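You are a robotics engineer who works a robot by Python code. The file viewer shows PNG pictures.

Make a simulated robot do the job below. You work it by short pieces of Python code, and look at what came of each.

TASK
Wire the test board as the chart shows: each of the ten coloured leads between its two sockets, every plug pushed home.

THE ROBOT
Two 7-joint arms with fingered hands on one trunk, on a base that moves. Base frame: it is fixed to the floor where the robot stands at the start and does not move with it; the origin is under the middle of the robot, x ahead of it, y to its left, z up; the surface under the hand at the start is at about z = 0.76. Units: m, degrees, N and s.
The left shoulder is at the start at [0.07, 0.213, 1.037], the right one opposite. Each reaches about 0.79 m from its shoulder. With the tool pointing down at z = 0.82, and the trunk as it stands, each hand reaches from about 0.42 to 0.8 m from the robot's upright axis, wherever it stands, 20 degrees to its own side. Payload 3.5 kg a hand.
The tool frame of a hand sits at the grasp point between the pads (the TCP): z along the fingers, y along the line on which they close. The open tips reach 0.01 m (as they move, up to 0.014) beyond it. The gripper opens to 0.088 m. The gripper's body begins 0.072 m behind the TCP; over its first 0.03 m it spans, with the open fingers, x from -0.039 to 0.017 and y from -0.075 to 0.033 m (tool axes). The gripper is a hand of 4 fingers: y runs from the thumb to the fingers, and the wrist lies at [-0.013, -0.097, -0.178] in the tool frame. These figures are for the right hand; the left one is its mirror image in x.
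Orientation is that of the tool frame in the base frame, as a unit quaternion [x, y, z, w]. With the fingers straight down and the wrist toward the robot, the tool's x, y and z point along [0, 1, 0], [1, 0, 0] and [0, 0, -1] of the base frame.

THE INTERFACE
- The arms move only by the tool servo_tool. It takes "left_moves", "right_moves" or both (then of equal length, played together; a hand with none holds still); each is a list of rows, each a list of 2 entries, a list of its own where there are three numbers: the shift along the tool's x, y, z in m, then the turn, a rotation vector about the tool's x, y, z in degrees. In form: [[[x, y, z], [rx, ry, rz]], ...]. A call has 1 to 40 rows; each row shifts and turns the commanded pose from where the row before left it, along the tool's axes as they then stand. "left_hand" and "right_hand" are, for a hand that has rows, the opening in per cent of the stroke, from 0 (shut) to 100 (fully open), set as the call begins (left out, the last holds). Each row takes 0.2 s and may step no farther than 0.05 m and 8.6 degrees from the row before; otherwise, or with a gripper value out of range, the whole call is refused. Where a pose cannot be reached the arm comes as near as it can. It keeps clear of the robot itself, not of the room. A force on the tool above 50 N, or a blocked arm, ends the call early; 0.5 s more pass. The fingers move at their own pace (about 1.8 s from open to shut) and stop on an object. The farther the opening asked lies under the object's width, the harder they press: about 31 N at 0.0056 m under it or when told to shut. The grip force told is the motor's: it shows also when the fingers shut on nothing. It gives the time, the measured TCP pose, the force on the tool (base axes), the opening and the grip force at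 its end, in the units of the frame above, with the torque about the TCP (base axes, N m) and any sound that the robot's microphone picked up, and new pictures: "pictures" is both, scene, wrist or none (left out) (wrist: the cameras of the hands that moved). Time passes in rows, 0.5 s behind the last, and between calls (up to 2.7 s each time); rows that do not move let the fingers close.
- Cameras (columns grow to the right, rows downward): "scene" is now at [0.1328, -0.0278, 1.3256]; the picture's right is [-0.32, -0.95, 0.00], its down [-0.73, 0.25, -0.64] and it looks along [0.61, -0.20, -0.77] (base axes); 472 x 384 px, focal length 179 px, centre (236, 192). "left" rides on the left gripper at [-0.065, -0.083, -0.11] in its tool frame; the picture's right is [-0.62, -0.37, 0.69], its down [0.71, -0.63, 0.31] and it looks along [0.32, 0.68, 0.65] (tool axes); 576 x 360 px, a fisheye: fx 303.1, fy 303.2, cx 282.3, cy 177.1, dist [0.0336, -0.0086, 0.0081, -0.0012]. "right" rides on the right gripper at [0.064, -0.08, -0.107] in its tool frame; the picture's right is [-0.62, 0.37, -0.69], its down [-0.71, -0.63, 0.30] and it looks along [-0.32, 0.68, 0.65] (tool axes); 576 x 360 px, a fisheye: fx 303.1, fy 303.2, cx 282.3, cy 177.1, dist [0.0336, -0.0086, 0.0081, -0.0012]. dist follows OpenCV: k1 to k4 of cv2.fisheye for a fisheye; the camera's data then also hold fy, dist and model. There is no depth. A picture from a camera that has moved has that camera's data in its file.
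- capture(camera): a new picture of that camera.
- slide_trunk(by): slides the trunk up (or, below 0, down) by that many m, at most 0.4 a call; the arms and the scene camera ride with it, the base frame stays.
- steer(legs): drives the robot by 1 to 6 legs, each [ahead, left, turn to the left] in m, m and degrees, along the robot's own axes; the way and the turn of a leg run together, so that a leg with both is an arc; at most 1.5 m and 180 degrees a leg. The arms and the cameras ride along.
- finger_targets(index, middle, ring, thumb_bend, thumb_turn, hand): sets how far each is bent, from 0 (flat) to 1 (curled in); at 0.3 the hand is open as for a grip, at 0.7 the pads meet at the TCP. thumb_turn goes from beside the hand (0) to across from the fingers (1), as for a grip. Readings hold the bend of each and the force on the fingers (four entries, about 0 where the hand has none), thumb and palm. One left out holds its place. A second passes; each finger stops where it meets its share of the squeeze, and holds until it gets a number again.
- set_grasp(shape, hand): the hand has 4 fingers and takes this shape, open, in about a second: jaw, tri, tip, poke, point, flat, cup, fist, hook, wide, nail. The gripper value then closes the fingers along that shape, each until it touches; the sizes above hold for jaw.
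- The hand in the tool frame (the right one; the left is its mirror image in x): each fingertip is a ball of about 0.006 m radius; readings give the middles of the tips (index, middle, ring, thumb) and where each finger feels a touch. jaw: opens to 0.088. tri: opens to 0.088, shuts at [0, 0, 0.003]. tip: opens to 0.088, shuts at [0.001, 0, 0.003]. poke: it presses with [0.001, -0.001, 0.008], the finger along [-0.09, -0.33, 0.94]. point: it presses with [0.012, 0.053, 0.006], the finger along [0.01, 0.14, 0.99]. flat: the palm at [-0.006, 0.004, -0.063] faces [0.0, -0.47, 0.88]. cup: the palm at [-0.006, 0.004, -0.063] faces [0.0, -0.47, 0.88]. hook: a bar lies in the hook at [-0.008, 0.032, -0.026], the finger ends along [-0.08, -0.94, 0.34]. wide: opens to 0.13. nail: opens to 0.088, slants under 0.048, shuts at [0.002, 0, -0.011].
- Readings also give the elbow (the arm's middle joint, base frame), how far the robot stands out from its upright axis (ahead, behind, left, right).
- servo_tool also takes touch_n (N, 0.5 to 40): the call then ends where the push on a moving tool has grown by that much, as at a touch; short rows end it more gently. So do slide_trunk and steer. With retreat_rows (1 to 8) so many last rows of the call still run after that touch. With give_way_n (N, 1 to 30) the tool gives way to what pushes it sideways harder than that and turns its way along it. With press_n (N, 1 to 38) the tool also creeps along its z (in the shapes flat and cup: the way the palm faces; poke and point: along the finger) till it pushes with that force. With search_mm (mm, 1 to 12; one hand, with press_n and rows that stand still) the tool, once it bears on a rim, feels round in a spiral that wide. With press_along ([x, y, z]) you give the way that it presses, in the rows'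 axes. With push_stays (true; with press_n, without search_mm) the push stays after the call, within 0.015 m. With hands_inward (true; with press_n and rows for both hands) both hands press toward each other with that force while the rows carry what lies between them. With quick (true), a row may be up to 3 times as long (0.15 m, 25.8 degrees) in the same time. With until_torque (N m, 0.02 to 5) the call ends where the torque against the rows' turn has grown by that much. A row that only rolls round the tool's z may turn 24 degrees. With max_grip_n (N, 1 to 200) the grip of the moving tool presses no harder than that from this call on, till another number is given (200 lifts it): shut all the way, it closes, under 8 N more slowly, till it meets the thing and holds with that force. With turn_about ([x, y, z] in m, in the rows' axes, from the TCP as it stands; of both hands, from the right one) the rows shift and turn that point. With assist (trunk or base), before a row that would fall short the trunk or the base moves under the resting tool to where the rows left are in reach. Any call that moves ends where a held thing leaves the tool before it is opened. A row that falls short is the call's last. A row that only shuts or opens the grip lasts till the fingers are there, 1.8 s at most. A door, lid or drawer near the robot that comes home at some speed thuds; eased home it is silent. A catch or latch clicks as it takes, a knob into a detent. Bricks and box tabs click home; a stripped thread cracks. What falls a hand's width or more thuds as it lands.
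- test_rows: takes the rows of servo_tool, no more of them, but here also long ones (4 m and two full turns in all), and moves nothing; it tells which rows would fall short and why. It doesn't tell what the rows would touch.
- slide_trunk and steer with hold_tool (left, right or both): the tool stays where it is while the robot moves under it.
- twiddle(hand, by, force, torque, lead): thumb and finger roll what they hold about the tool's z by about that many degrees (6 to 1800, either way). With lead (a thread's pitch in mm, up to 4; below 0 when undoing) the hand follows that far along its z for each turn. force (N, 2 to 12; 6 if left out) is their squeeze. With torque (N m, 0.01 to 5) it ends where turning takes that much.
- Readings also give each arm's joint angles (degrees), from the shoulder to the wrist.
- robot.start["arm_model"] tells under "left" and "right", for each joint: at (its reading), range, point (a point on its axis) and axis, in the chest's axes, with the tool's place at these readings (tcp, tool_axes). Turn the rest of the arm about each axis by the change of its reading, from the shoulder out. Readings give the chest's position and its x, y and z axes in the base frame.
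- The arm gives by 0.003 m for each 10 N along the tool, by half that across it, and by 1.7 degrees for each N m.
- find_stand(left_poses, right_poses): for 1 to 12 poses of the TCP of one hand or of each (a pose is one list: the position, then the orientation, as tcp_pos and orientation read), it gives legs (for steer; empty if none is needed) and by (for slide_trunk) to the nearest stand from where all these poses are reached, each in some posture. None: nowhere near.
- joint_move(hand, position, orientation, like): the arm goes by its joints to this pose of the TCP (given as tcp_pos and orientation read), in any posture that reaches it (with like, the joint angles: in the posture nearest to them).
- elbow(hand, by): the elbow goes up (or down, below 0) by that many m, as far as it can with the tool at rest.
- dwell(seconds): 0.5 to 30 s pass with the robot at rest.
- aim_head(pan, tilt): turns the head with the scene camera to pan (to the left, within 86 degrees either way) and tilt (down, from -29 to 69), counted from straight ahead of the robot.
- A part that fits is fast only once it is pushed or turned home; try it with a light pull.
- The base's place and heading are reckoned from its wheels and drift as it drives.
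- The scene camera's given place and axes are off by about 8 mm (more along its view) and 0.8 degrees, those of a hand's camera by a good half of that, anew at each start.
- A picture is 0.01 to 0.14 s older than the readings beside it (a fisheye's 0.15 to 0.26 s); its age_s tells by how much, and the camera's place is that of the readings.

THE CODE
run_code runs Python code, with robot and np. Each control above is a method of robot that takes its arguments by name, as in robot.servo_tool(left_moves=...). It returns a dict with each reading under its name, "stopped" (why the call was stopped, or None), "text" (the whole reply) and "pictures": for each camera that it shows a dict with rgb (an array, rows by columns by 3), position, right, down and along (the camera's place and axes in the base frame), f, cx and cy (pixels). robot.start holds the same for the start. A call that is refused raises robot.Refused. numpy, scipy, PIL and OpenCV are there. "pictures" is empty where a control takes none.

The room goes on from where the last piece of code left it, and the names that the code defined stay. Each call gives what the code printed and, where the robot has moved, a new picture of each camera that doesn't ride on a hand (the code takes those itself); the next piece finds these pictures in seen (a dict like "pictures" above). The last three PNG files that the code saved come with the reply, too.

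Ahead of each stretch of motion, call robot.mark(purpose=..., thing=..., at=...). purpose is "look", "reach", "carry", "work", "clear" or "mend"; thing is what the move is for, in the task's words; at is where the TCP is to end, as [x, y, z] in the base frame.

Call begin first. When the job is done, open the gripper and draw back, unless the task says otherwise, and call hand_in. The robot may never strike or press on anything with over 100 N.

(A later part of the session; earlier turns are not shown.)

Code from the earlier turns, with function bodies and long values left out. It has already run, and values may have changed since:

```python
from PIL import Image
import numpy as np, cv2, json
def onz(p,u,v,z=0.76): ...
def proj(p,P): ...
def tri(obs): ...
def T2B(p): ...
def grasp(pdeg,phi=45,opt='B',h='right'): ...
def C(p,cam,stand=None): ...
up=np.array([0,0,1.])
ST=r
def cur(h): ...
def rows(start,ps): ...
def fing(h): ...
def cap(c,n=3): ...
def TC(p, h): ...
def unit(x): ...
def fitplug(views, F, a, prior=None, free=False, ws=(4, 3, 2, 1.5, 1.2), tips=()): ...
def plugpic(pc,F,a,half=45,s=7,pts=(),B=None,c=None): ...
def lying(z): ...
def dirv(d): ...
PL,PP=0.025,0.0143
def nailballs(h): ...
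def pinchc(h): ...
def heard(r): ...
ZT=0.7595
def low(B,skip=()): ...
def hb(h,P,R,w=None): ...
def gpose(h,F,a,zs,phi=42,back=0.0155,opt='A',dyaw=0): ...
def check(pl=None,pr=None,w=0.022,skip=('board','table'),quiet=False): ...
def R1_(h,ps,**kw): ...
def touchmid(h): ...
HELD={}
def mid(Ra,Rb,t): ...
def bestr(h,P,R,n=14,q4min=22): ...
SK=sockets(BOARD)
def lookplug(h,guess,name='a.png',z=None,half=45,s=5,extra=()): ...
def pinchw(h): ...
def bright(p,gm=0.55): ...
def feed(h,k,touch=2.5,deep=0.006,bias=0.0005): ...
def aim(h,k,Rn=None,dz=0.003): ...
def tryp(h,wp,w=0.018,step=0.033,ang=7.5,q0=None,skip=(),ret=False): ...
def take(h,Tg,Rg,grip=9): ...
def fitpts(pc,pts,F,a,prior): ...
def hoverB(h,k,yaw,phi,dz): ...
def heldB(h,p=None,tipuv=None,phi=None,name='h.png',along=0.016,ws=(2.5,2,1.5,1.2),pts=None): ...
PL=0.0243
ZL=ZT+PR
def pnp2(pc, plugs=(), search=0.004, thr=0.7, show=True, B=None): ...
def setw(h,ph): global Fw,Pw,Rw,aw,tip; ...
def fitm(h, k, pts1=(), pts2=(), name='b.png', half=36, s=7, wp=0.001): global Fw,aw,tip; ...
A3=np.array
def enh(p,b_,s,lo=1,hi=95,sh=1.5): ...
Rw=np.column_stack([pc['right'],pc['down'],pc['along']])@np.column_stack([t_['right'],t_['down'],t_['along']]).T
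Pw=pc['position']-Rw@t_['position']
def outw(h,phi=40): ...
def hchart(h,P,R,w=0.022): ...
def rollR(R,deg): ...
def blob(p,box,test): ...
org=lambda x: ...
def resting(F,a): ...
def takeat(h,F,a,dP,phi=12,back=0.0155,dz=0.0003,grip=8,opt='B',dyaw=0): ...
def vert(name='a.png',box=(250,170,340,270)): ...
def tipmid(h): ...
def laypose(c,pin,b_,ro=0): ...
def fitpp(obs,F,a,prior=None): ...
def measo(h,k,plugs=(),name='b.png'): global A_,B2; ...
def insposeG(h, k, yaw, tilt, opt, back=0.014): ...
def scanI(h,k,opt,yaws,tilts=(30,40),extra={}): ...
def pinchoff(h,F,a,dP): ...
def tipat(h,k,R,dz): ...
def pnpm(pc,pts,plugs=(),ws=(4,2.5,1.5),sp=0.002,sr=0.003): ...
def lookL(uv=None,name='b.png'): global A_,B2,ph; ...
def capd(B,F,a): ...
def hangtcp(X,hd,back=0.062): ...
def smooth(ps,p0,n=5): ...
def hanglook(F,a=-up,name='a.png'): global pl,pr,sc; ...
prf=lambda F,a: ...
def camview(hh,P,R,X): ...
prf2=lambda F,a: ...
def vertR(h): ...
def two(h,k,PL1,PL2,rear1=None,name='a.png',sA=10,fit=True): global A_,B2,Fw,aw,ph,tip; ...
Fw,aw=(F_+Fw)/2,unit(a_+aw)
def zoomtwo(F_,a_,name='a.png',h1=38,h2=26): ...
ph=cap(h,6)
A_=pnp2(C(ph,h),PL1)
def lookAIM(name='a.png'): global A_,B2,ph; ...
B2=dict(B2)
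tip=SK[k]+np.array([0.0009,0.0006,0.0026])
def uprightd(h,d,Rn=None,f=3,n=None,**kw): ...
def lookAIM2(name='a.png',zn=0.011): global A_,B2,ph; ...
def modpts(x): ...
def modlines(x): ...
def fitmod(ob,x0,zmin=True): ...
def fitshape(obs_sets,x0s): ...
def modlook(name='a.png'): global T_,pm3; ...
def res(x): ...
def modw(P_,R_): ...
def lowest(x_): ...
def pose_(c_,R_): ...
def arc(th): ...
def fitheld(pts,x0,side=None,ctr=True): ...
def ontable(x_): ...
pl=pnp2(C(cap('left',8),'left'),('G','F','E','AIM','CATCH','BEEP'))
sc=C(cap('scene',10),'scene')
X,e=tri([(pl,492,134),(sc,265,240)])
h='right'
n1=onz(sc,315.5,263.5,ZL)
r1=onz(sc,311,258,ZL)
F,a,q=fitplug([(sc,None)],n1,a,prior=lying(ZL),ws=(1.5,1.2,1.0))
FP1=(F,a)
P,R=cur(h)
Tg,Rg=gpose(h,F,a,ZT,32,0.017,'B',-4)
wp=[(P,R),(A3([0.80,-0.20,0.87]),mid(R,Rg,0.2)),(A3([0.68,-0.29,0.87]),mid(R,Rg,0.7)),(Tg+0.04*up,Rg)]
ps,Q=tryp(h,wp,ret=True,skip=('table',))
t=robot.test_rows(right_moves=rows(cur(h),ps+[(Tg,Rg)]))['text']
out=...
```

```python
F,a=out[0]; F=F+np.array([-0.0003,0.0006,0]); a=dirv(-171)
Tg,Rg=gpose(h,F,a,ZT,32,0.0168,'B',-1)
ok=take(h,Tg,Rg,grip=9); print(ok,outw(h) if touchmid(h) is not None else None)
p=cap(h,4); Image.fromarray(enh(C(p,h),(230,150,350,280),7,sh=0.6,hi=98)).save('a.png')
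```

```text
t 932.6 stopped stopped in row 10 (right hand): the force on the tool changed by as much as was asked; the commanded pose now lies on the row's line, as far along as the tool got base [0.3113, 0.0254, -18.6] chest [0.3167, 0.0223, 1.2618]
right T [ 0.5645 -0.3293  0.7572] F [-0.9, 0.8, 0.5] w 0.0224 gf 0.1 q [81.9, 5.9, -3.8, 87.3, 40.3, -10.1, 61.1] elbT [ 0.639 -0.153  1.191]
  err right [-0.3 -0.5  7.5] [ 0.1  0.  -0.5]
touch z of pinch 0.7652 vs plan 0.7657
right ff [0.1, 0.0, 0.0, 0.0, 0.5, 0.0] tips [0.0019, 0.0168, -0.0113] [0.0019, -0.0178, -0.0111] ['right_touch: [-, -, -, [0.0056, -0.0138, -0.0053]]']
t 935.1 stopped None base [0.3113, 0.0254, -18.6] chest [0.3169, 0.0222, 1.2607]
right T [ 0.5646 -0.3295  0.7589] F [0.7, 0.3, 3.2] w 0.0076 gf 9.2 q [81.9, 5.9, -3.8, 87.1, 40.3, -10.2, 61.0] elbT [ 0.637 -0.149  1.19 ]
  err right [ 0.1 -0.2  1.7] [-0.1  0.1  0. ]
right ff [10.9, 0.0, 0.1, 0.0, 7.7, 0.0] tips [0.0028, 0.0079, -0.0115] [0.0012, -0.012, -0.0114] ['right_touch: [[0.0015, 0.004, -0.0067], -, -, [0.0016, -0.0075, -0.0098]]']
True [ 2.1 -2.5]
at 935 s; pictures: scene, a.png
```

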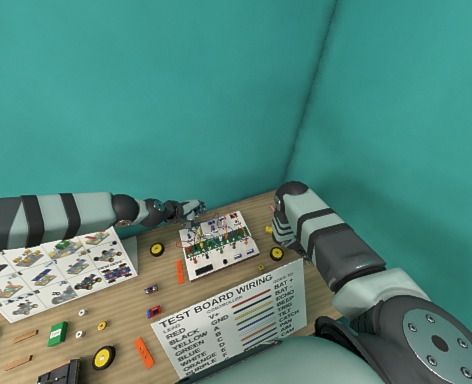

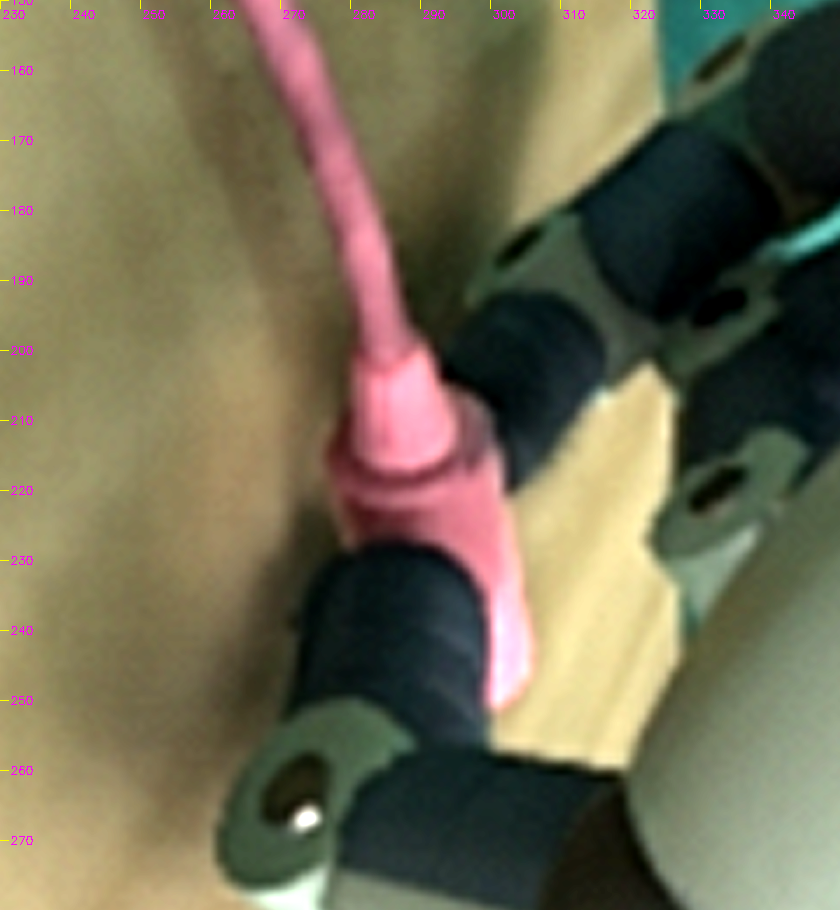

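```python
P,R=cur(h); k='H'; YAW=85
RA=grasp(22,-2,'A'); PA=A3([0.70,-0.315,0.915])
wp=[(P,R),(P+np.array([0.003,0,0.022]),R),(A3([0.61,-0.328,0.85]),mid(R,RA,0.4)),(PA,RA)]
ps,Q=tryp(h,wp,w=0.012,step=0.025,ret=True,skip=('table',)); Qs=check(pr=ps,w=0.012)
ps=[(P+0.003*up,R)]+ps
t=robot.test_rows(right_moves=rows(cur(h),ps))['text']; print(t[:22])
if t.startswith('every'):
    robot.mark(purpose='carry',thing='pink lead plug to H',at=list(T2B(SK['H']+0.03*up)))
    r=R1_(h,ps,right_hand=0,max_grip_n=12); fing(h); print(heard(r))
    p=cap(h,5); heldB(h,p,phi=32,along=0.0165)
    pl=C(cap('left',4),'left'); Image.fromarray(np.hstack([enh(pl,(340,20,576,260),3,sh=0.6,hi=99),enh(C(p,h),(0,0,400,360),2,sh=0.5,hi=99)])).save('a.png')
```

```text
10 rows {'chart': 0.05, 'rwall': 0.064} {} end [119.  10.  -6. 114.  31.  16.  56.] lim [ 51.  29. 141.  30.  44.  99. 110.] dq 6 
right 10 rows; near: {'chart': 0.05} end q [119.  10.  -6. 114.  31.  16.  56.] 
arm gap 0.187
every row is in reach

t 937.8 stopped None base [0.3113, 0.0254, -18.6] chest [0.3173, 0.0217, 1.2617]
right T [ 0.7026 -0.3159  0.9132] F [-0.6, 0.0, -0.3] w 0.0065 gf 5.6 q [118.3, 10.5, -6.4, 113.8, 30.5, 16.4, 55.9] elbT [ 0.62  -0.177  1.376]
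  err right [ 2.6 -0.9 -1.8] [0.  0.3 0.1]
right ff [4.7, 0.0, 0.0, 0.1, 4.7, 0.1] tips [0.0032, 0.0075, -0.0097] [0.0012, -0.012, -0.0114] ['right_touch: [[0.002, 0.0043, -0.0087], -, -, [0.0035, -0.0083, -0.0103]]']
[]
phiB 31.5 skew 1.9 off 0.7 along 9.5 [(15, 13)]
at 939 s; pictures: scene, h.png, a.png
```

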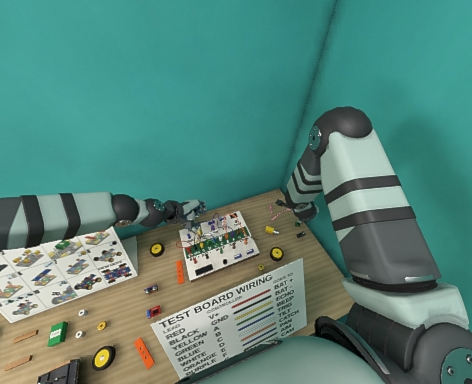

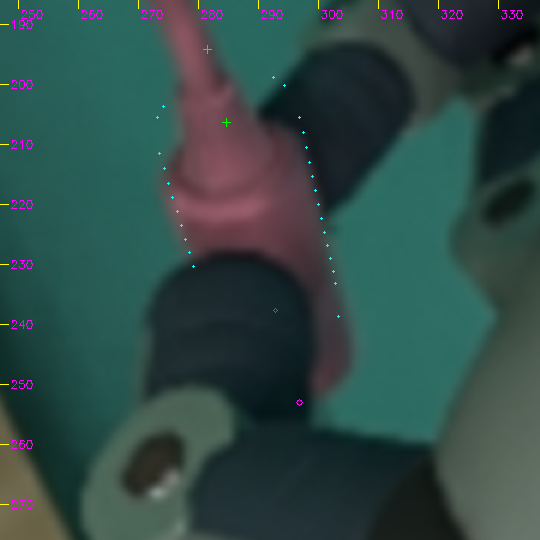

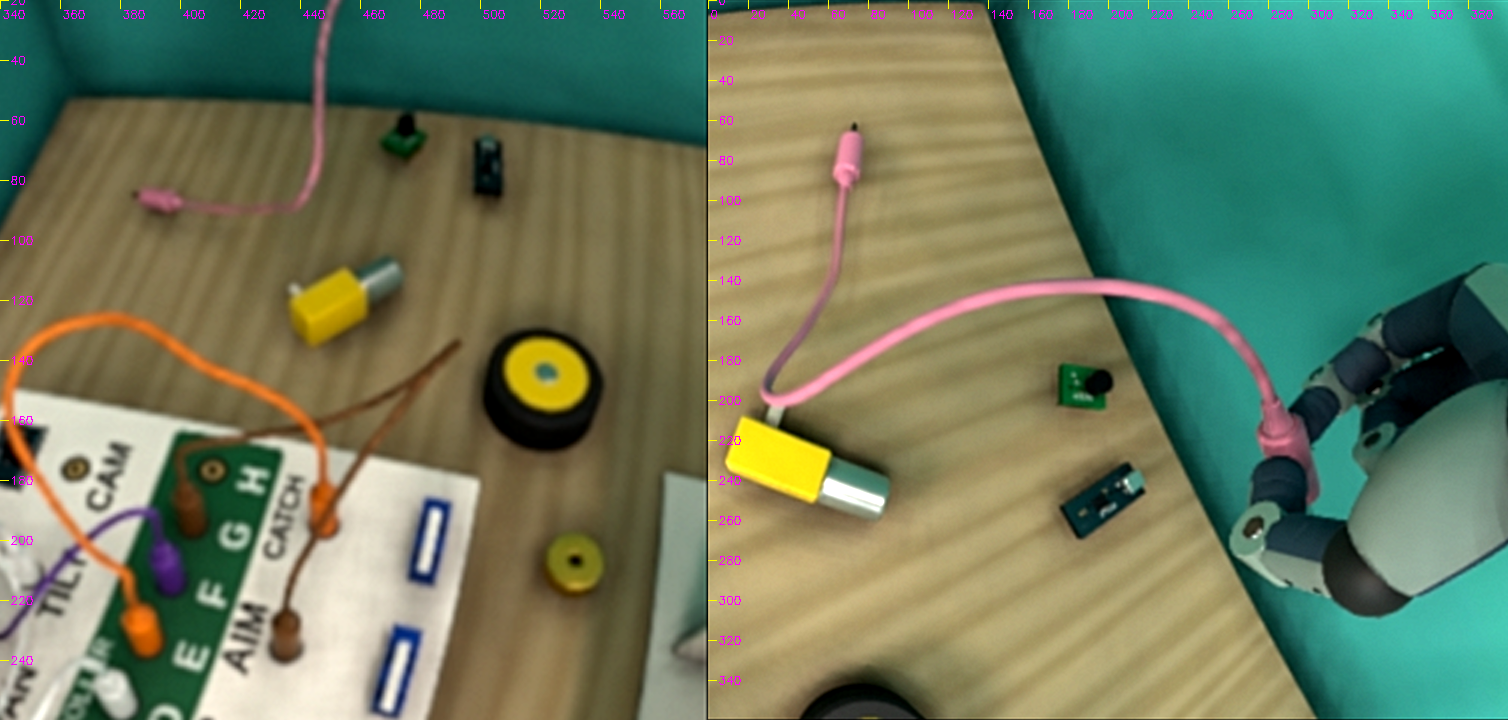

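```python
pc=TC(p,h); t=np.array(ST['right_fingertips']); ln=unit(t[0]-t[3]); c=(touchmid(h)+pinchc(h))/2; a0=HELD[h][1]
prf=lambda F,a:[((F-((F-c)@a)*a)-c)@ln/0.0005,(a@ln)/0.04,(F-c)@unit(np.cross(ln,a))/0.002]
F,a,e=fitpts(pc,[(-PL,(285.8,215.3)),(-PL-0.0085,(281.7,202.5)),(0,(295.3,244.5))],c+0.016*a0,a0,prf); print(e)
print('phi %.1f skew %.1f along %.1f'%(np.degrees(np.arctan2(a[2],abs(a[0]))),np.degrees(np.arcsin(a[1])),(F-c)@a*1e3)); HELD[h]=(F,a,c)
Image.fromarray(plugpic(pc,F,a,45,7,c=proj(pc,c+0.004*a),pts=[F-PL*a,F-(PL+0.0085)*a])).save('h.png')
P,R=cur(h); Ph,Rh=hoverB(h,k,YAW,43,0.011)
wp=[(P,R),(A3([0.765,-0.235,0.915]),mid(R,Rh,0.45)),(A3([0.80,-0.145,0.875]),mid(R,Rh,0.9)),(Ph+np.array([0.004,-0.012,0.012]),Rh),(Ph,Rh)]
ps,Q=tryp(h,wp,w=0.012,step=0.025,ang=6,ret=True,skip=('table',)); Qs=check(pr=ps,w=0.012); print(np.round(Q[::2]))
t=robot.test_rows(right_moves=rows(cur(h),ps))['text']; print(t[:22])
print([round(float(np.linalg.norm(a_[0]+a_[1]@(F-0.033*a)-[0.858,-0.297,0.765])),3) for a_ in ps])
```

```text
[-0.2 -1.   0.2  0.7  0.1  0.2 -0.1 -0.2  0.5  0. ]
phi 29.1 skew 2.3 along 15.5
17 rows {'chart': 0.079, 'rwall': 0.075} {} end [ 83.  27.   6.  80. -51.  15. -15.] lim [ 48.  34. 138.  30.  33.  87. 119.] dq 7 
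right 17 rows; near: {} end q [ 83.  27.   6.  80. -51.  15. -15.] 
arm gap 0.185
[[119.  11.  -6. 113.  28.  18.  53.]
 [121.  15.  -7. 114.  18.  24.  42.]
 [122.  19.  -8. 114.   6.  27.  30.]
 [121.  24.  -9. 112.  -8.  28.  16.]
 [116.  28.  -8. 108. -22.  25.   3.]
 [108.  31.  -6. 100. -35.  20.  -6.]
 [ 98.  32.  -1.  90. -46.  14. -12.]
 [ 89.  29.   3.  84. -50.  14. -14.]
 [ 83.  27.   6.  80. -51.  15. -15.]]
every row is in reach

[0.213, 0.208, 0.205, 0.203, 0.203, 0.204, 0.206, 0.208, 0.207, 0.207, 0.207, 0.209, 0.213, 0.22, 0.229, 0.238, 0.243]
at 939 s; pictures: scene, h.png
```

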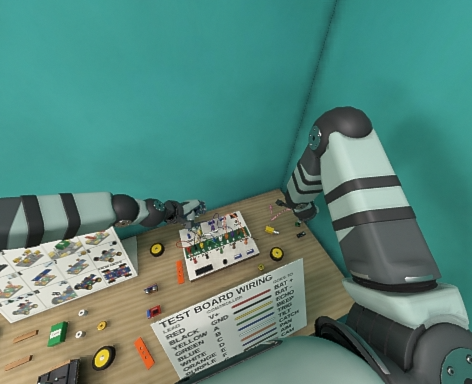

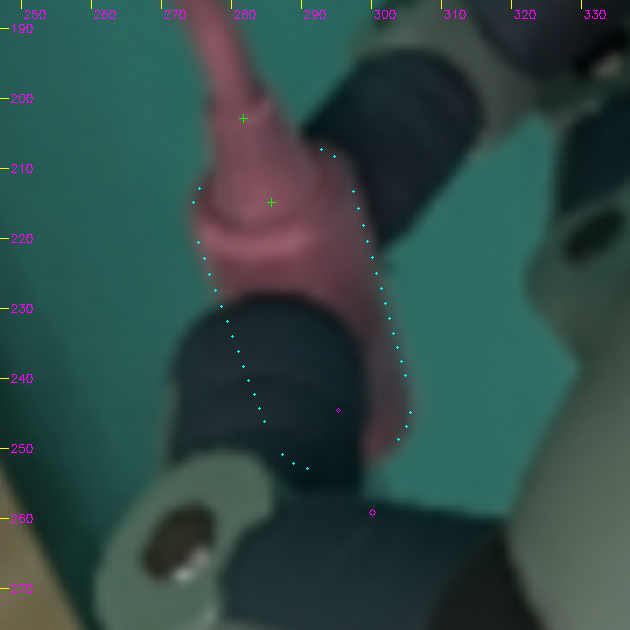

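```python
r=R1_(h,ps+[ps[-1]]); fing(h); print(heard(r))
PL1=('G','F','CATCH'); PL2=('G','F','E','AIM','CATCH','BEEP')
def lookR(name='a.png',h2=20):
    global ph,A_,B2
    ph=cap(h,6); A_=pnp2(C(ph,h),PL1); setw(h,ph); B2=pnp2(C(cap('left',8),'left'),PL2)
    print('pred tip',np.round((tip-SK[k])*1e3,1),np.round(aw,3),'pinch',np.round((pinchw(h)-SK[k])*1e3,1) if touchmid(h) is not None else None); zoomtwo(Fw,aw,name,h2=h2)
lookR()
Image.fromarray(np.hstack([enh(B2,(320,20,556,260),3,sh=0.6,hi=99),enh(A_,(60,0,460,360),2,sh=0.5,hi=99)])).save('b.png')
```

```text
t 942.7 stopped None base [0.3113, 0.0254, -18.6] chest [0.3171, 0.0217, 1.2617]
right T [ 0.7896 -0.0805  0.8284] F [-0.5, 0.0, -0.1] w 0.0065 gf 6.1 q [83.7, 27.0, 6.0, 82.1, -51.8, 16.2, -16.0] elbT [ 0.609 -0.247  1.203]
  err right [-3.6  0.5  1. ] [-0.1 -0.3 -0.3]
right ff [4.7, 0.0, 0.1, 0.0, 4.5, 0.1] tips [0.0032, 0.0075, -0.0097] [0.0018, -0.0119, -0.0111] ['right_touch: [[0.0019, 0.0041, -0.0092], -, -, [0.003, -0.0081, -0.0101]]']
[]
pnp2 [] [-0.4  0.7 -0.3] [-0.05 -0.04  0.02]
pose diff [-0.6  0.5 -0.8]
pnp2 [] [-1.2  0.4  0.3] [-0.04 -0.15  0.04]
pred tip [-4.2  1.  11.1] [ 0.022 -0.243 -0.97 ] pinch [-4.7  7.4 40.3]
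at 943 s; pictures: scene, a.png, b.png
```

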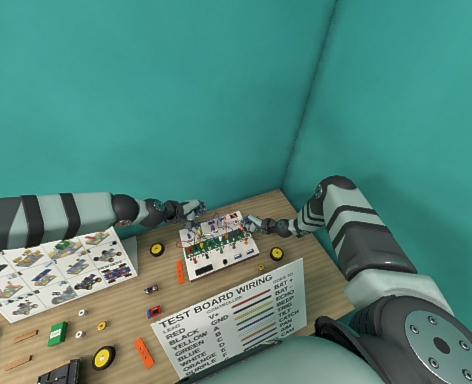

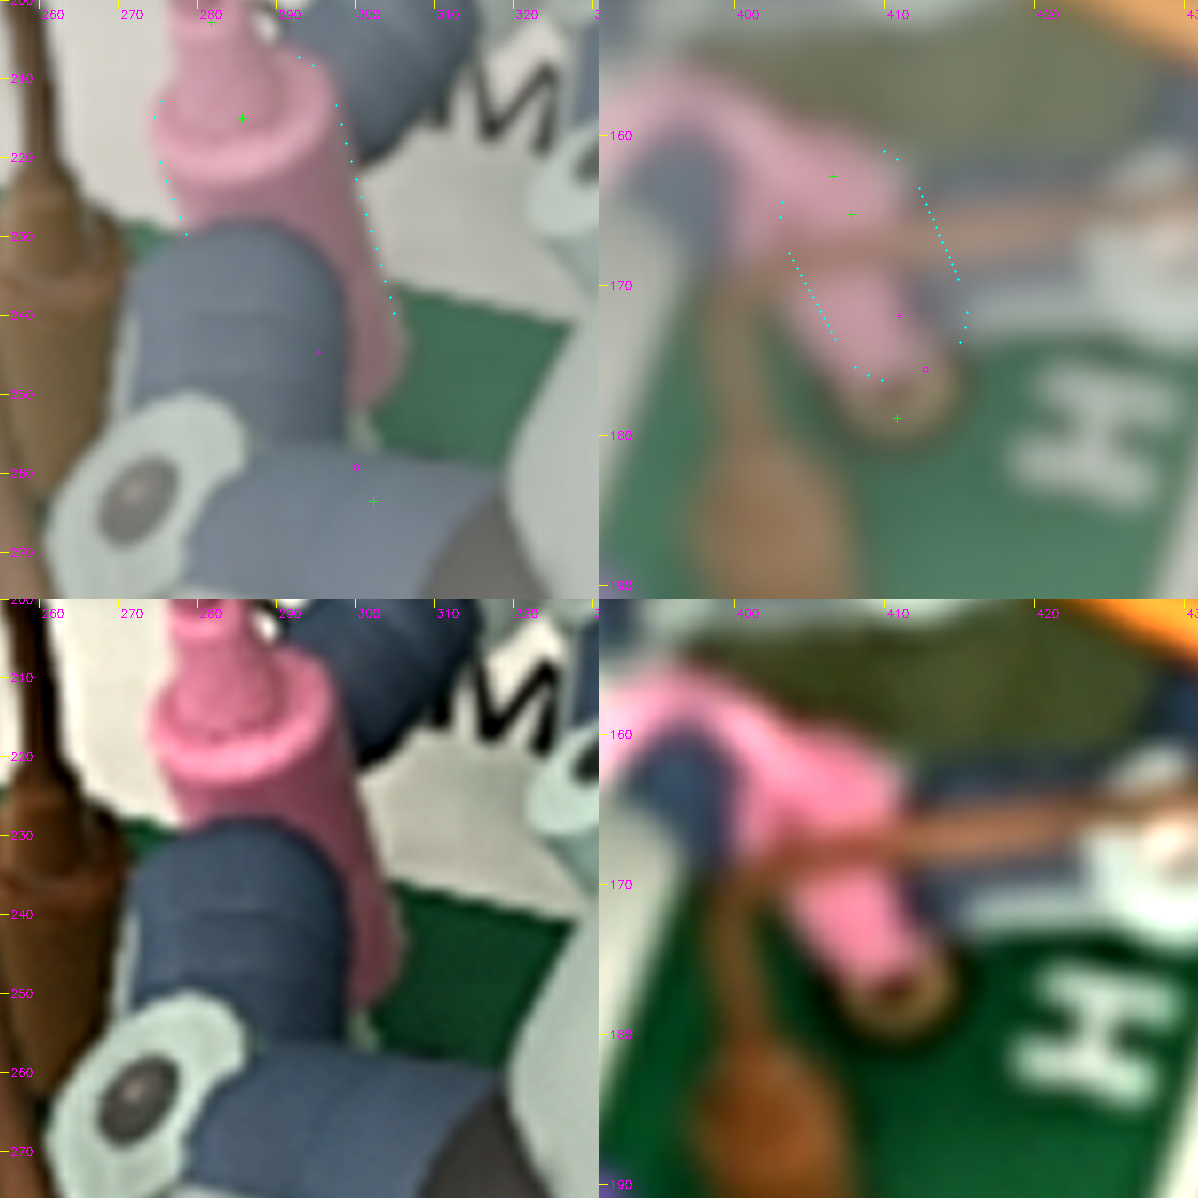

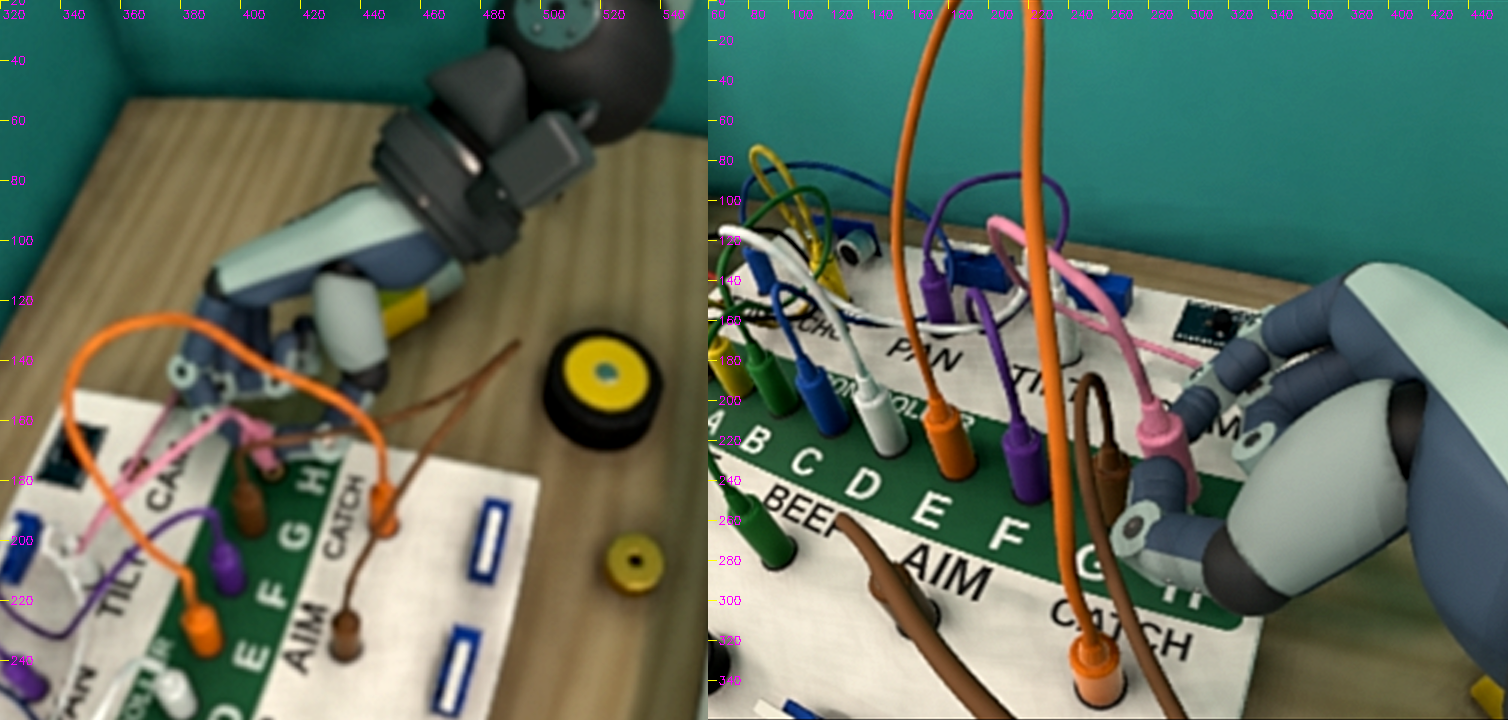

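```python
def shiftto(p_,X,uv):
    dpx=np.array(uv)-proj(p_,X); q=dict(p_); J=np.column_stack([(proj(p_,X+1e-3*p_[e])-proj(p_,X))/1e-3 for e in ('right','down')]); s=np.linalg.solve(J,dpx)
    q['position']=p_['position']-s[0]*p_['right']-s[1]*p_['down']; return q
B2=shiftto(B2,SK['H'],(410.8,176.9))
fitm(h,k,pts1=[(-PL,(285.5,215.0)),(-PL-0.0085,(281.3,202.3)),(0,(296,244.5))],pts2=[(-PL,(405.9,164.2)),(0,(408.8,172.4))])
```

```text
tip [-2.4  1.1  8.6] axis [ 0.009 -0.258 -0.966] res [ 0.1 -0.2  0.2  0.5 -0.5 -0.2  0.1  0.3  0.9 -1.4] phi 28.1 skew 1.7 along 18.0 pinch off [ 2.   2.1 -0.5]
at 943 s; pictures: b.png
```

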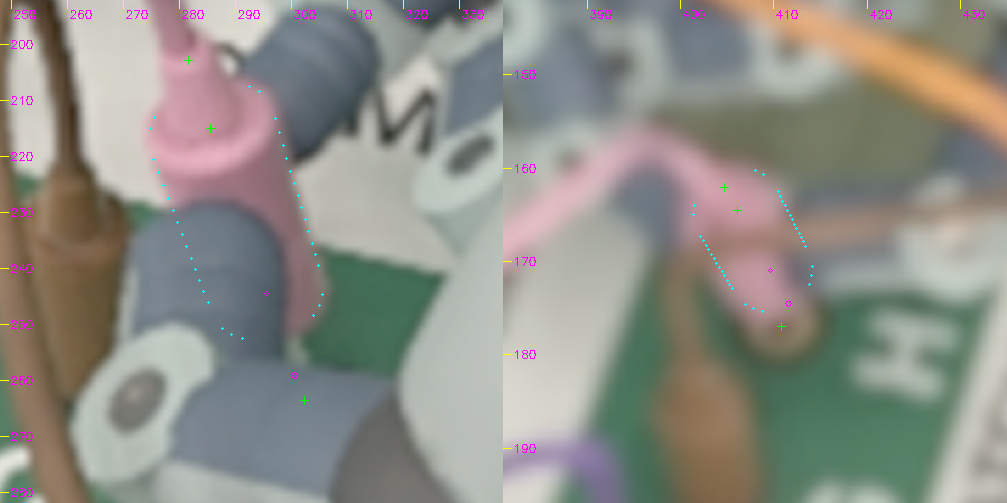

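```python
def edgefit(wp=0.0008,wa=0.04):
    global Fw,aw,tip
    bw=nailballs(h); bw[:,1]+=HELD[h][2][1]+0.004; bw=np.c_[bw[:,:3]@Rw.T+Pw,bw[:,3]*0.85]; F0,a0=Fw.copy(),aw.copy()
    Fw,aw,q=fitplug([(A_,bw),(B2,bw)],Fw,aw,lambda F,a:list((F-PL*a-(F0-PL*a0))/wp)+list((a-a0)/wa),ws=(1.5,1.2,1.2)); tip=Fw+PP*aw
    HELD[h]=(Rw.T@(Fw-Pw),Rw.T@aw,HELD[h][2]); print('edge fit tip',np.round((tip-SK[k])*1e3,1),np.round(aw,3),q)
edgefit()
ps=aim(h,k); Qs=check(pr=ps,w=0.012)
robot.mark(purpose='work',thing='pink lead plug into H',at=list(T2B(insposeG(h,k,YAW,40,'B',0.016)[0])))
r=R1_(h,ps); fing(h); lookR()
```

```text
edge fit tip [-3.2  0.9  8.7] [ 0.    -0.258 -0.966] [(10, 10), (9, 8)]
right 6 rows; near: {'CATCH': 0.013} end q [ 82.  27.   7.  79. -51.  16. -15.] 
arm gap 0.185
t 944.2 stopped None base [0.3113, 0.0254, -18.6] chest [0.3173, 0.0216, 1.2617]
right T [ 0.7944 -0.0804  0.8229] F [-0.8, -1.1, -0.1] w 0.0065 gf 5.4 q [82.1, 26.6, 6.7, 79.4, -51.4, 15.6, -14.8] elbT [ 0.607 -0.249  1.2  ]
  err right [1.7 1.4 0.1] [0.1 0.1 0.2]
right ff [4.6, 0.1, 0.0, 0.0, 4.6, 0.0] tips [0.0032, 0.0075, -0.0097] [0.0018, -0.0119, -0.0111] ['right_touch: [[0.0015, 0.0042, -0.0085], -, -, [0.0034, -0.0079, -0.0092]]']
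pnp2 [] [-1.6 -0.4  0.5] [ 0.03 -0.06  0.02]
pose diff [-0.4  1.6 -0.7]
pnp2 [] [-1.3  0.7  0.1] [-0.07 -0.12  0.06]
pred tip [1.9 2.1 3.3] [ 0.001 -0.256 -0.967] pinch [ 0.5  8.8 34.7]
at 944 s; pictures: scene, a.png
```

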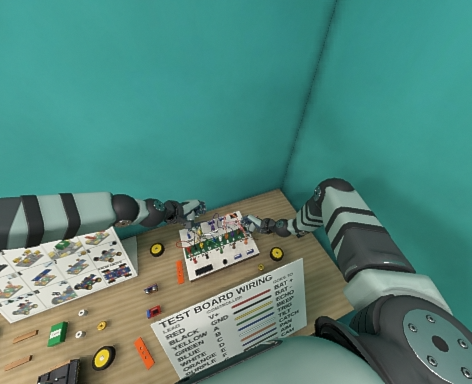

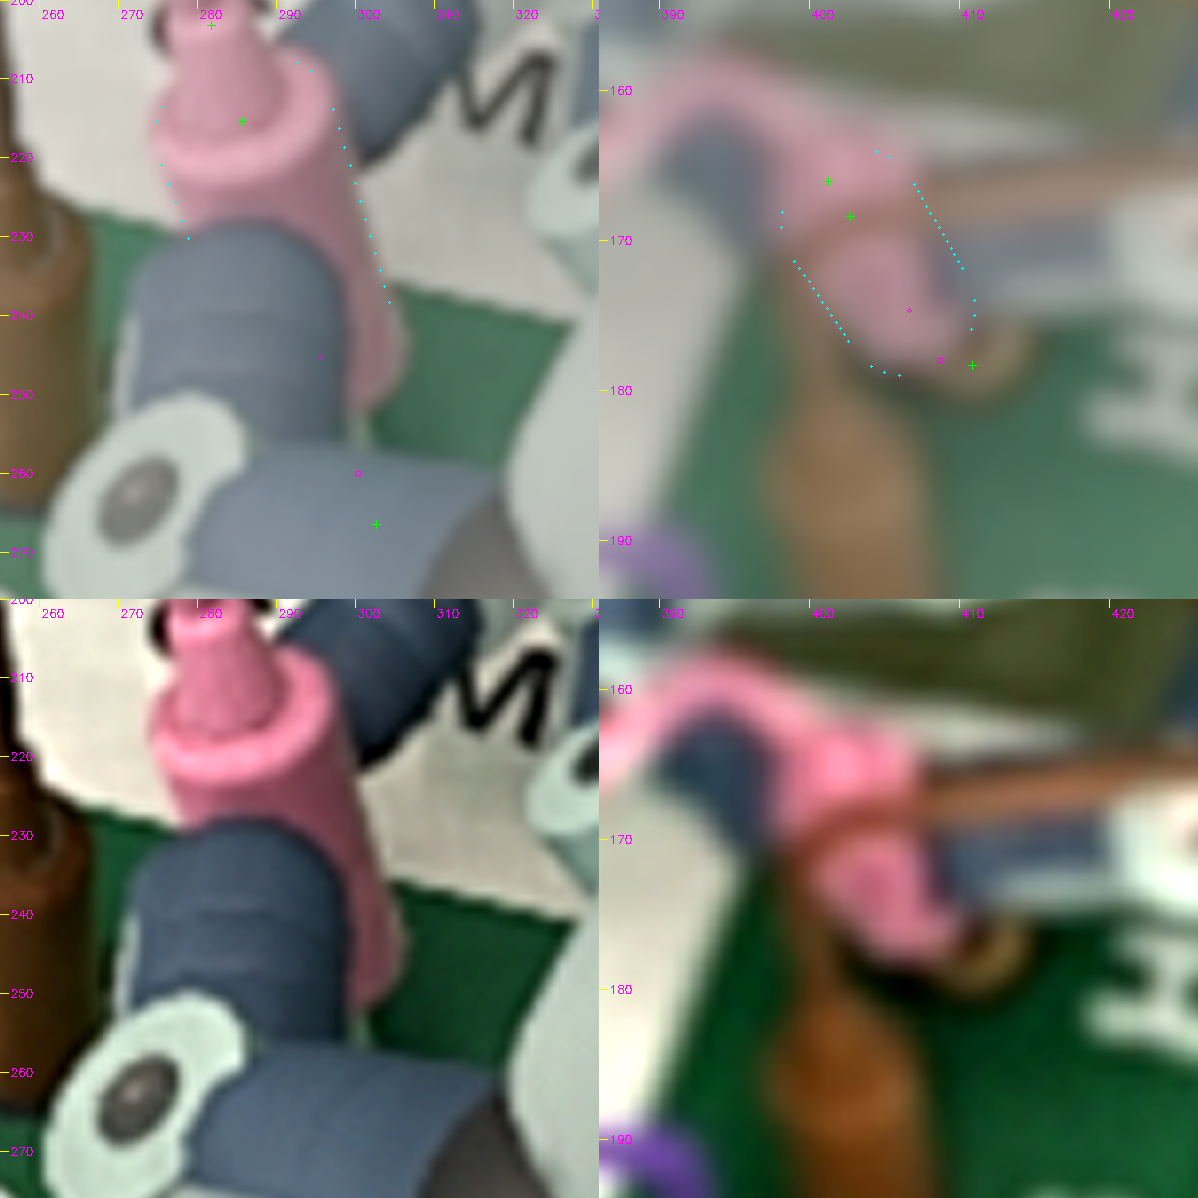

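```python
import inspect
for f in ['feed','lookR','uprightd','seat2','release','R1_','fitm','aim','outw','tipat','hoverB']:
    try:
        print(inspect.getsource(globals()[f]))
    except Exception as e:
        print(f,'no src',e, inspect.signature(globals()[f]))
```

```text
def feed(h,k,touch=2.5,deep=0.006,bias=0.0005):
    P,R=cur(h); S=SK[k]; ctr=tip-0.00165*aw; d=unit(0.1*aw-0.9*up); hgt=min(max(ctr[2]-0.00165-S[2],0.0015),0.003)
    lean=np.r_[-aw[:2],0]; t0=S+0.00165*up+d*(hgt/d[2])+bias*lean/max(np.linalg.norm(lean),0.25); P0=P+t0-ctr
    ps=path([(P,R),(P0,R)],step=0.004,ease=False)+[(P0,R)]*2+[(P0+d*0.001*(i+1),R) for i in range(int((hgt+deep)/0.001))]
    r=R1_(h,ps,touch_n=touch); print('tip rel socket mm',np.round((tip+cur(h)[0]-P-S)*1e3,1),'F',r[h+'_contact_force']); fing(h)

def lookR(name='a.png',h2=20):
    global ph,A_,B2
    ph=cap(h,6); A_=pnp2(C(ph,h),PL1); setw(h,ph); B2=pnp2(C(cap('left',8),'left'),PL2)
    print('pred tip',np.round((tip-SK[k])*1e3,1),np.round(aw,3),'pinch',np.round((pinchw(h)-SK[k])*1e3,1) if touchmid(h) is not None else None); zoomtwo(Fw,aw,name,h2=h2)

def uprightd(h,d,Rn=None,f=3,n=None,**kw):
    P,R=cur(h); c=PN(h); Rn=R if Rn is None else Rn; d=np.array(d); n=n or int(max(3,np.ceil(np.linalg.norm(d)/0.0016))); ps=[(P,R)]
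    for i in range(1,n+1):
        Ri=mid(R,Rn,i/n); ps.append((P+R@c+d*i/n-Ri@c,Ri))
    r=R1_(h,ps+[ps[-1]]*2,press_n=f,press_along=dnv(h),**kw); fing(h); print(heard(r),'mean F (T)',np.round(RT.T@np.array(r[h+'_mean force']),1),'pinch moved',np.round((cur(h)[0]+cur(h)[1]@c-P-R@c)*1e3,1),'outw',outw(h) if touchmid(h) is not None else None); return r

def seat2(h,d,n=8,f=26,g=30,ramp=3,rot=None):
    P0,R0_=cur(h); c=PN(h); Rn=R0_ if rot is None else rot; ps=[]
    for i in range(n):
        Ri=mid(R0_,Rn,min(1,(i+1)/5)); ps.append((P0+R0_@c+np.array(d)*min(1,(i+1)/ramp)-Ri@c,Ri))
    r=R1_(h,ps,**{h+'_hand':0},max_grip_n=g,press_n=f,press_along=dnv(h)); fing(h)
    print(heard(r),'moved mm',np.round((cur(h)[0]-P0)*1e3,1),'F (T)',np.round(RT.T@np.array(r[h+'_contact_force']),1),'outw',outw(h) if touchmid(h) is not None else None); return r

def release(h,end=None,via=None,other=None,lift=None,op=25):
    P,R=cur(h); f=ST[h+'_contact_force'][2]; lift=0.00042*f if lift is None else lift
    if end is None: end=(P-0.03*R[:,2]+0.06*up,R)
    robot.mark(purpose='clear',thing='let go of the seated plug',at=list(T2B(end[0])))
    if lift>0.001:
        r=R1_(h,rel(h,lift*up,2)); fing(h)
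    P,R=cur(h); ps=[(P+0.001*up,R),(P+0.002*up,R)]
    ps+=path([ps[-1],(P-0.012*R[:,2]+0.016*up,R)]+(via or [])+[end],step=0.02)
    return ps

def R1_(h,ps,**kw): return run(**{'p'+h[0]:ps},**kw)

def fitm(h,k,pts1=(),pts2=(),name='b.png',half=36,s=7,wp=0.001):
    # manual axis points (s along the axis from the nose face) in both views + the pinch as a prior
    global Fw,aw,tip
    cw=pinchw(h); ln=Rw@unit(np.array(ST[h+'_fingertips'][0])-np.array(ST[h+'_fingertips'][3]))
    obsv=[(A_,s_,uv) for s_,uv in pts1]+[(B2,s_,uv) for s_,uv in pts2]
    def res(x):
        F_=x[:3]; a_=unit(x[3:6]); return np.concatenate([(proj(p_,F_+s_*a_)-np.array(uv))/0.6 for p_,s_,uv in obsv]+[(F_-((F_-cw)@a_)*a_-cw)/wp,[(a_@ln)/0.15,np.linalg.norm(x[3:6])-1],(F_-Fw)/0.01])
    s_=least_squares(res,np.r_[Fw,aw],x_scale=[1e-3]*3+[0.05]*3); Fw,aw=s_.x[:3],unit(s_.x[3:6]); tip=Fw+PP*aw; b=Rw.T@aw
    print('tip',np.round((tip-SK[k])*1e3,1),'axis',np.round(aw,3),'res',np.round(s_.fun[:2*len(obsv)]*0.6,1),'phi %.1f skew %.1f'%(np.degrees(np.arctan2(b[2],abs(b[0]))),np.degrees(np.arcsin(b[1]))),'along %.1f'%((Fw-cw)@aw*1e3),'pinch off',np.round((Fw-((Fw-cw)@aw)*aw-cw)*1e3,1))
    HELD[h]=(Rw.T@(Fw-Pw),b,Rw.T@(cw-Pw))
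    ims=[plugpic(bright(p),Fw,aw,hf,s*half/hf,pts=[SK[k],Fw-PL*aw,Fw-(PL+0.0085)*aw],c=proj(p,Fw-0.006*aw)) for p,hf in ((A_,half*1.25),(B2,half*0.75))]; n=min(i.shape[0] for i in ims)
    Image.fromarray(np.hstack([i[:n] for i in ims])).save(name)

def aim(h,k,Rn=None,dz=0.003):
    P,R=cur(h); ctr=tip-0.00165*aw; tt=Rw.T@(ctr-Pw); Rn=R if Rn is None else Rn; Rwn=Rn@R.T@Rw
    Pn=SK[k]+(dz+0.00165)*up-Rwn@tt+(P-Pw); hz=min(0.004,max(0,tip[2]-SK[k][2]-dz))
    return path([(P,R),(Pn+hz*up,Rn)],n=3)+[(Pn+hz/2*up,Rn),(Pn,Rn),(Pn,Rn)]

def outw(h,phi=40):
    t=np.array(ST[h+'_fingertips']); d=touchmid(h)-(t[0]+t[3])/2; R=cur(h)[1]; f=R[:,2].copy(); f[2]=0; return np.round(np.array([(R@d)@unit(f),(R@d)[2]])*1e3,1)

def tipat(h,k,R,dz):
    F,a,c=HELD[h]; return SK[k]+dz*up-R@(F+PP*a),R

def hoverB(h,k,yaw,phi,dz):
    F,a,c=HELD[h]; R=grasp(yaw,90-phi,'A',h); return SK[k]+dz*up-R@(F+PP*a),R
at 944 s; pictures: none, as the robot has not moved
```

```python
lookR('a.png'); print(cur(h)[0], HELD[h]); fing(h)
Image.fromarray(bright(B2)['rgb'] if isinstance(bright(B2),dict) else bright(B2)).save('b.png')
```

```text
pnp2 [] [-1.6 -0.4  0.3] [ 0.02 -0.06  0.02]
pose diff [-0.6  1.5 -0.7]
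pnp2 [] [-1.3  0.6  0.2] [-0.06 -0.12  0.06]
pred tip [1.8 2.  3.3] [ 0.    -0.256 -0.967] pinch [ 0.4  8.7 34.7]
[ 0.79443002 -0.08043595  0.8229    ] (array([-0.01232738, -0.00040581,  0.00021147]), array([-0.88176331,  0.02021142,  0.4712589 ]), array([ 0.002475, -0.0021  , -0.010025]))
right ff [4.6, 0.1, 0.0, 0.0, 4.6, 0.0] tips [0.0032, 0.0075, -0.0097] [0.0018, -0.0119, -0.0111] ['right_touch: [[0.0015, 0.0042, -0.0085], -, -, [0.0034, -0.0079, -0.0092]]']
Traceback (most recent call last):
  File "code565", line 2, in <module>
    Image.fromarray(bright(B2)['rgb'] if isinstance(bright(B2),dict) else bright(B2)).save('b.png')
    ~~~~~~~~~~~~~~~^^^^^^^^^^^^^^^^^^^^^^^^^^^^^^^^^^^^^^^^^^^^^^^^^^^^^^^^^^^^^^^^^^
TypeError: Cannot handle this data type: (1, 1, 3), <f8
at 944 s; pictures: a.png
```

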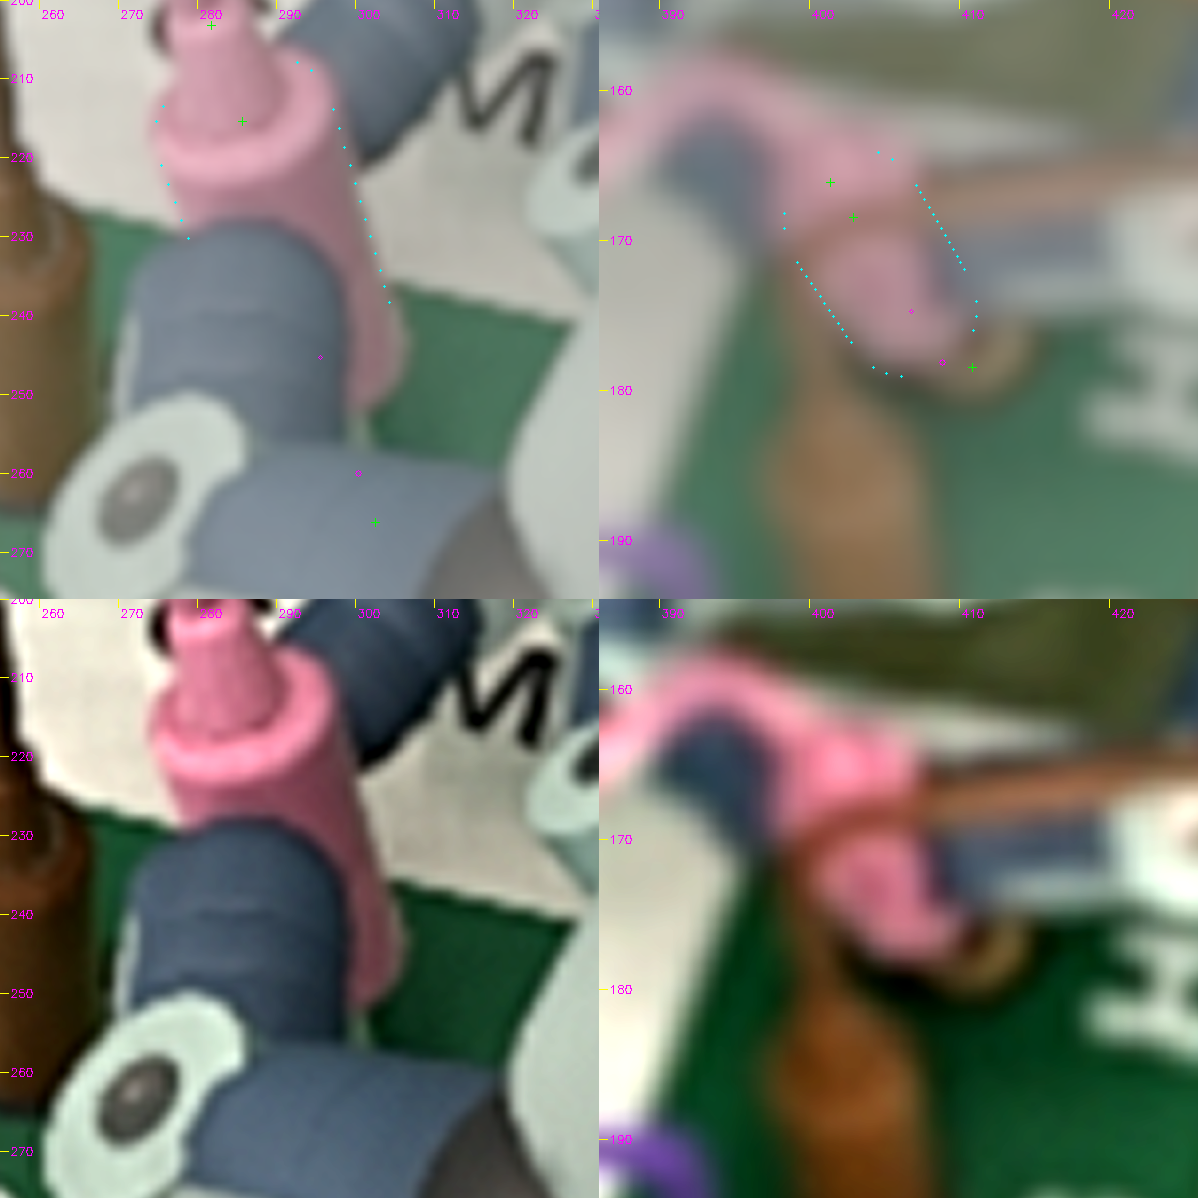

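```python
robot.mark(purpose='work',thing='pink plug into socket H',at=list(T2B(cur(h)[0]-0.008*up)))
feed(h,k,touch=2,deep=0.005); lookR('a.png')
```

```text
t 946.9 stopped stopped in row 11 (right hand): the force on the tool changed by as much as was asked; the commanded pose now lies on the row's line, as far along as the tool got base [0.3113, 0.0254, -18.6] chest [0.3172, 0.0217, 1.2617]
right T [ 0.7938 -0.0811  0.8159] F [0.3, -0.6, 0.5] w 0.0069 gf 6.5 q [80.9, 26.5, 7.0, 78.2, -51.6, 15.6, -14.7] elbT [ 0.606 -0.247  1.194]
  err right [1.1 1.4 1.3] [0. 0. 0.]
tip rel socket mm [ 1.1  1.3 -3.7] F [0.3, -0.6, 0.5]
right ff [6.2, 0.0, 0.1, 0.0, 6.2, 0.0] tips [0.0024, 0.0071, -0.0109] [0.0028, -0.0118, -0.0112] ['right_touch: [[0.0025, 0.0031, -0.0084], -, -, [0.0032, -0.0081, -0.0108]]']
pnp2 [] [-1.3  0.4 -0.5] [-0.02 -0.08 -0.02]
pose diff [-1.4  1.8 -0.1]
pnp2 ['CAM'] [-0.9  1.  -0.6] [-0.36 -0.28 -0.03]
pred tip [ 0.3  1.6 -3.1] [ 0.    -0.257 -0.967] pinch [-1.6  7.9 28.9]
at 947 s; pictures: scene, a.png
```

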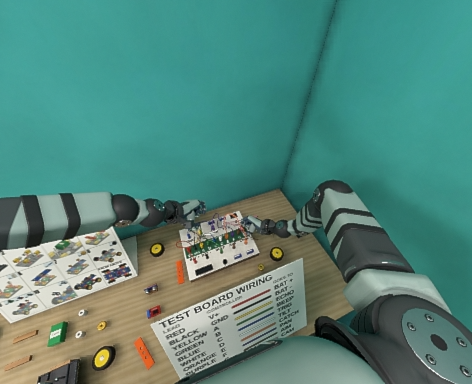

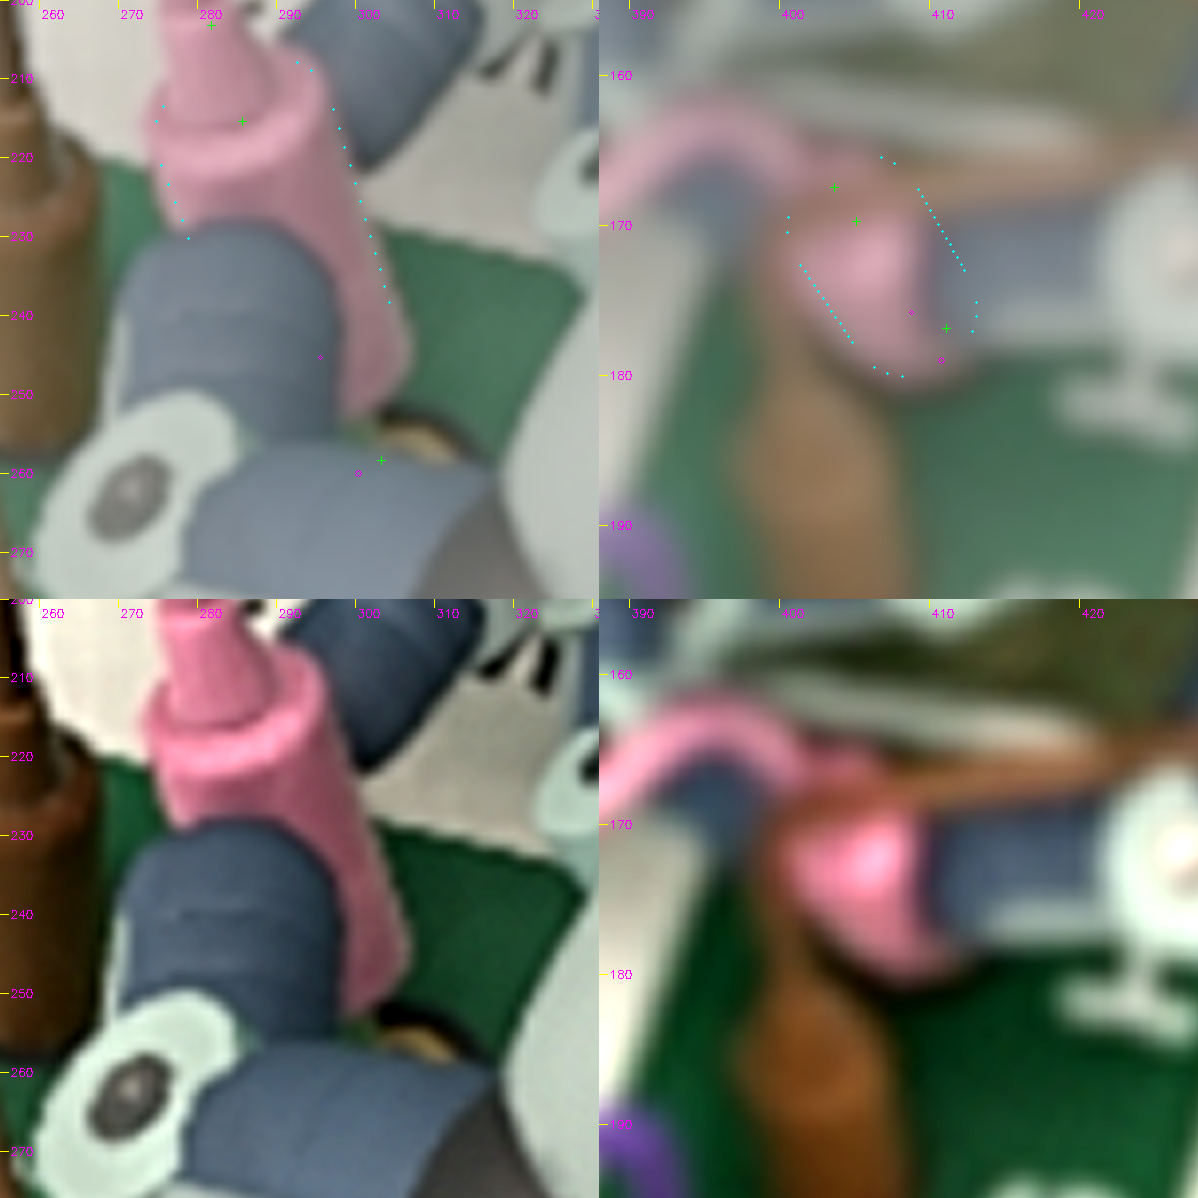

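```python
r=uprightd(h,(0.0005,-0.008,0),grasp(85,40,'A'),f=3); lookR('a.png')
```

```text
t 948.8 stopped None base [0.3113, 0.0254, -18.6] chest [0.3173, 0.0221, 1.2617]
right T [ 0.7925 -0.0907  0.8133] F [1.4, 1.0, 2.0] w 0.0059 gf 12.1 q [85.4, 24.8, 4.6, 82.5, -45.6, 18.7, -16.3] elbT [ 0.614 -0.241  1.209]
  err right [-1.7 -0.4 -1.9] [-0.2  0.   0.3]
right ff [11.2, 0.0, 0.0, 0.0, 11.8, 0.1] tips [0.0024, 0.0071, -0.0109] [0.0028, -0.0118, -0.0112] ['right_touch: [[0.0014, 0.0022, -0.0066], -, -, [0.0016, -0.0077, -0.0083]]']
[] mean F (T) [0.4 1.3 2.2] pinch moved [-1.2 -8.4 -1.9] outw [ 1.5 -3.5]
pnp2 [] [-0.6  0.5 -2.2] [-0.06  0.01  0.06]
pose diff [-1.7 -0.4  1. ]
pnp2 [] [-1.1  0.7  0.1] [-0.07 -0.1   0.06]
pred tip [ -1.7 -12.9  -2.9] [-0.013 -0.375 -0.927] pinch [-3.2 -2.4 26.8]
at 949 s; pictures: scene, a.png
```

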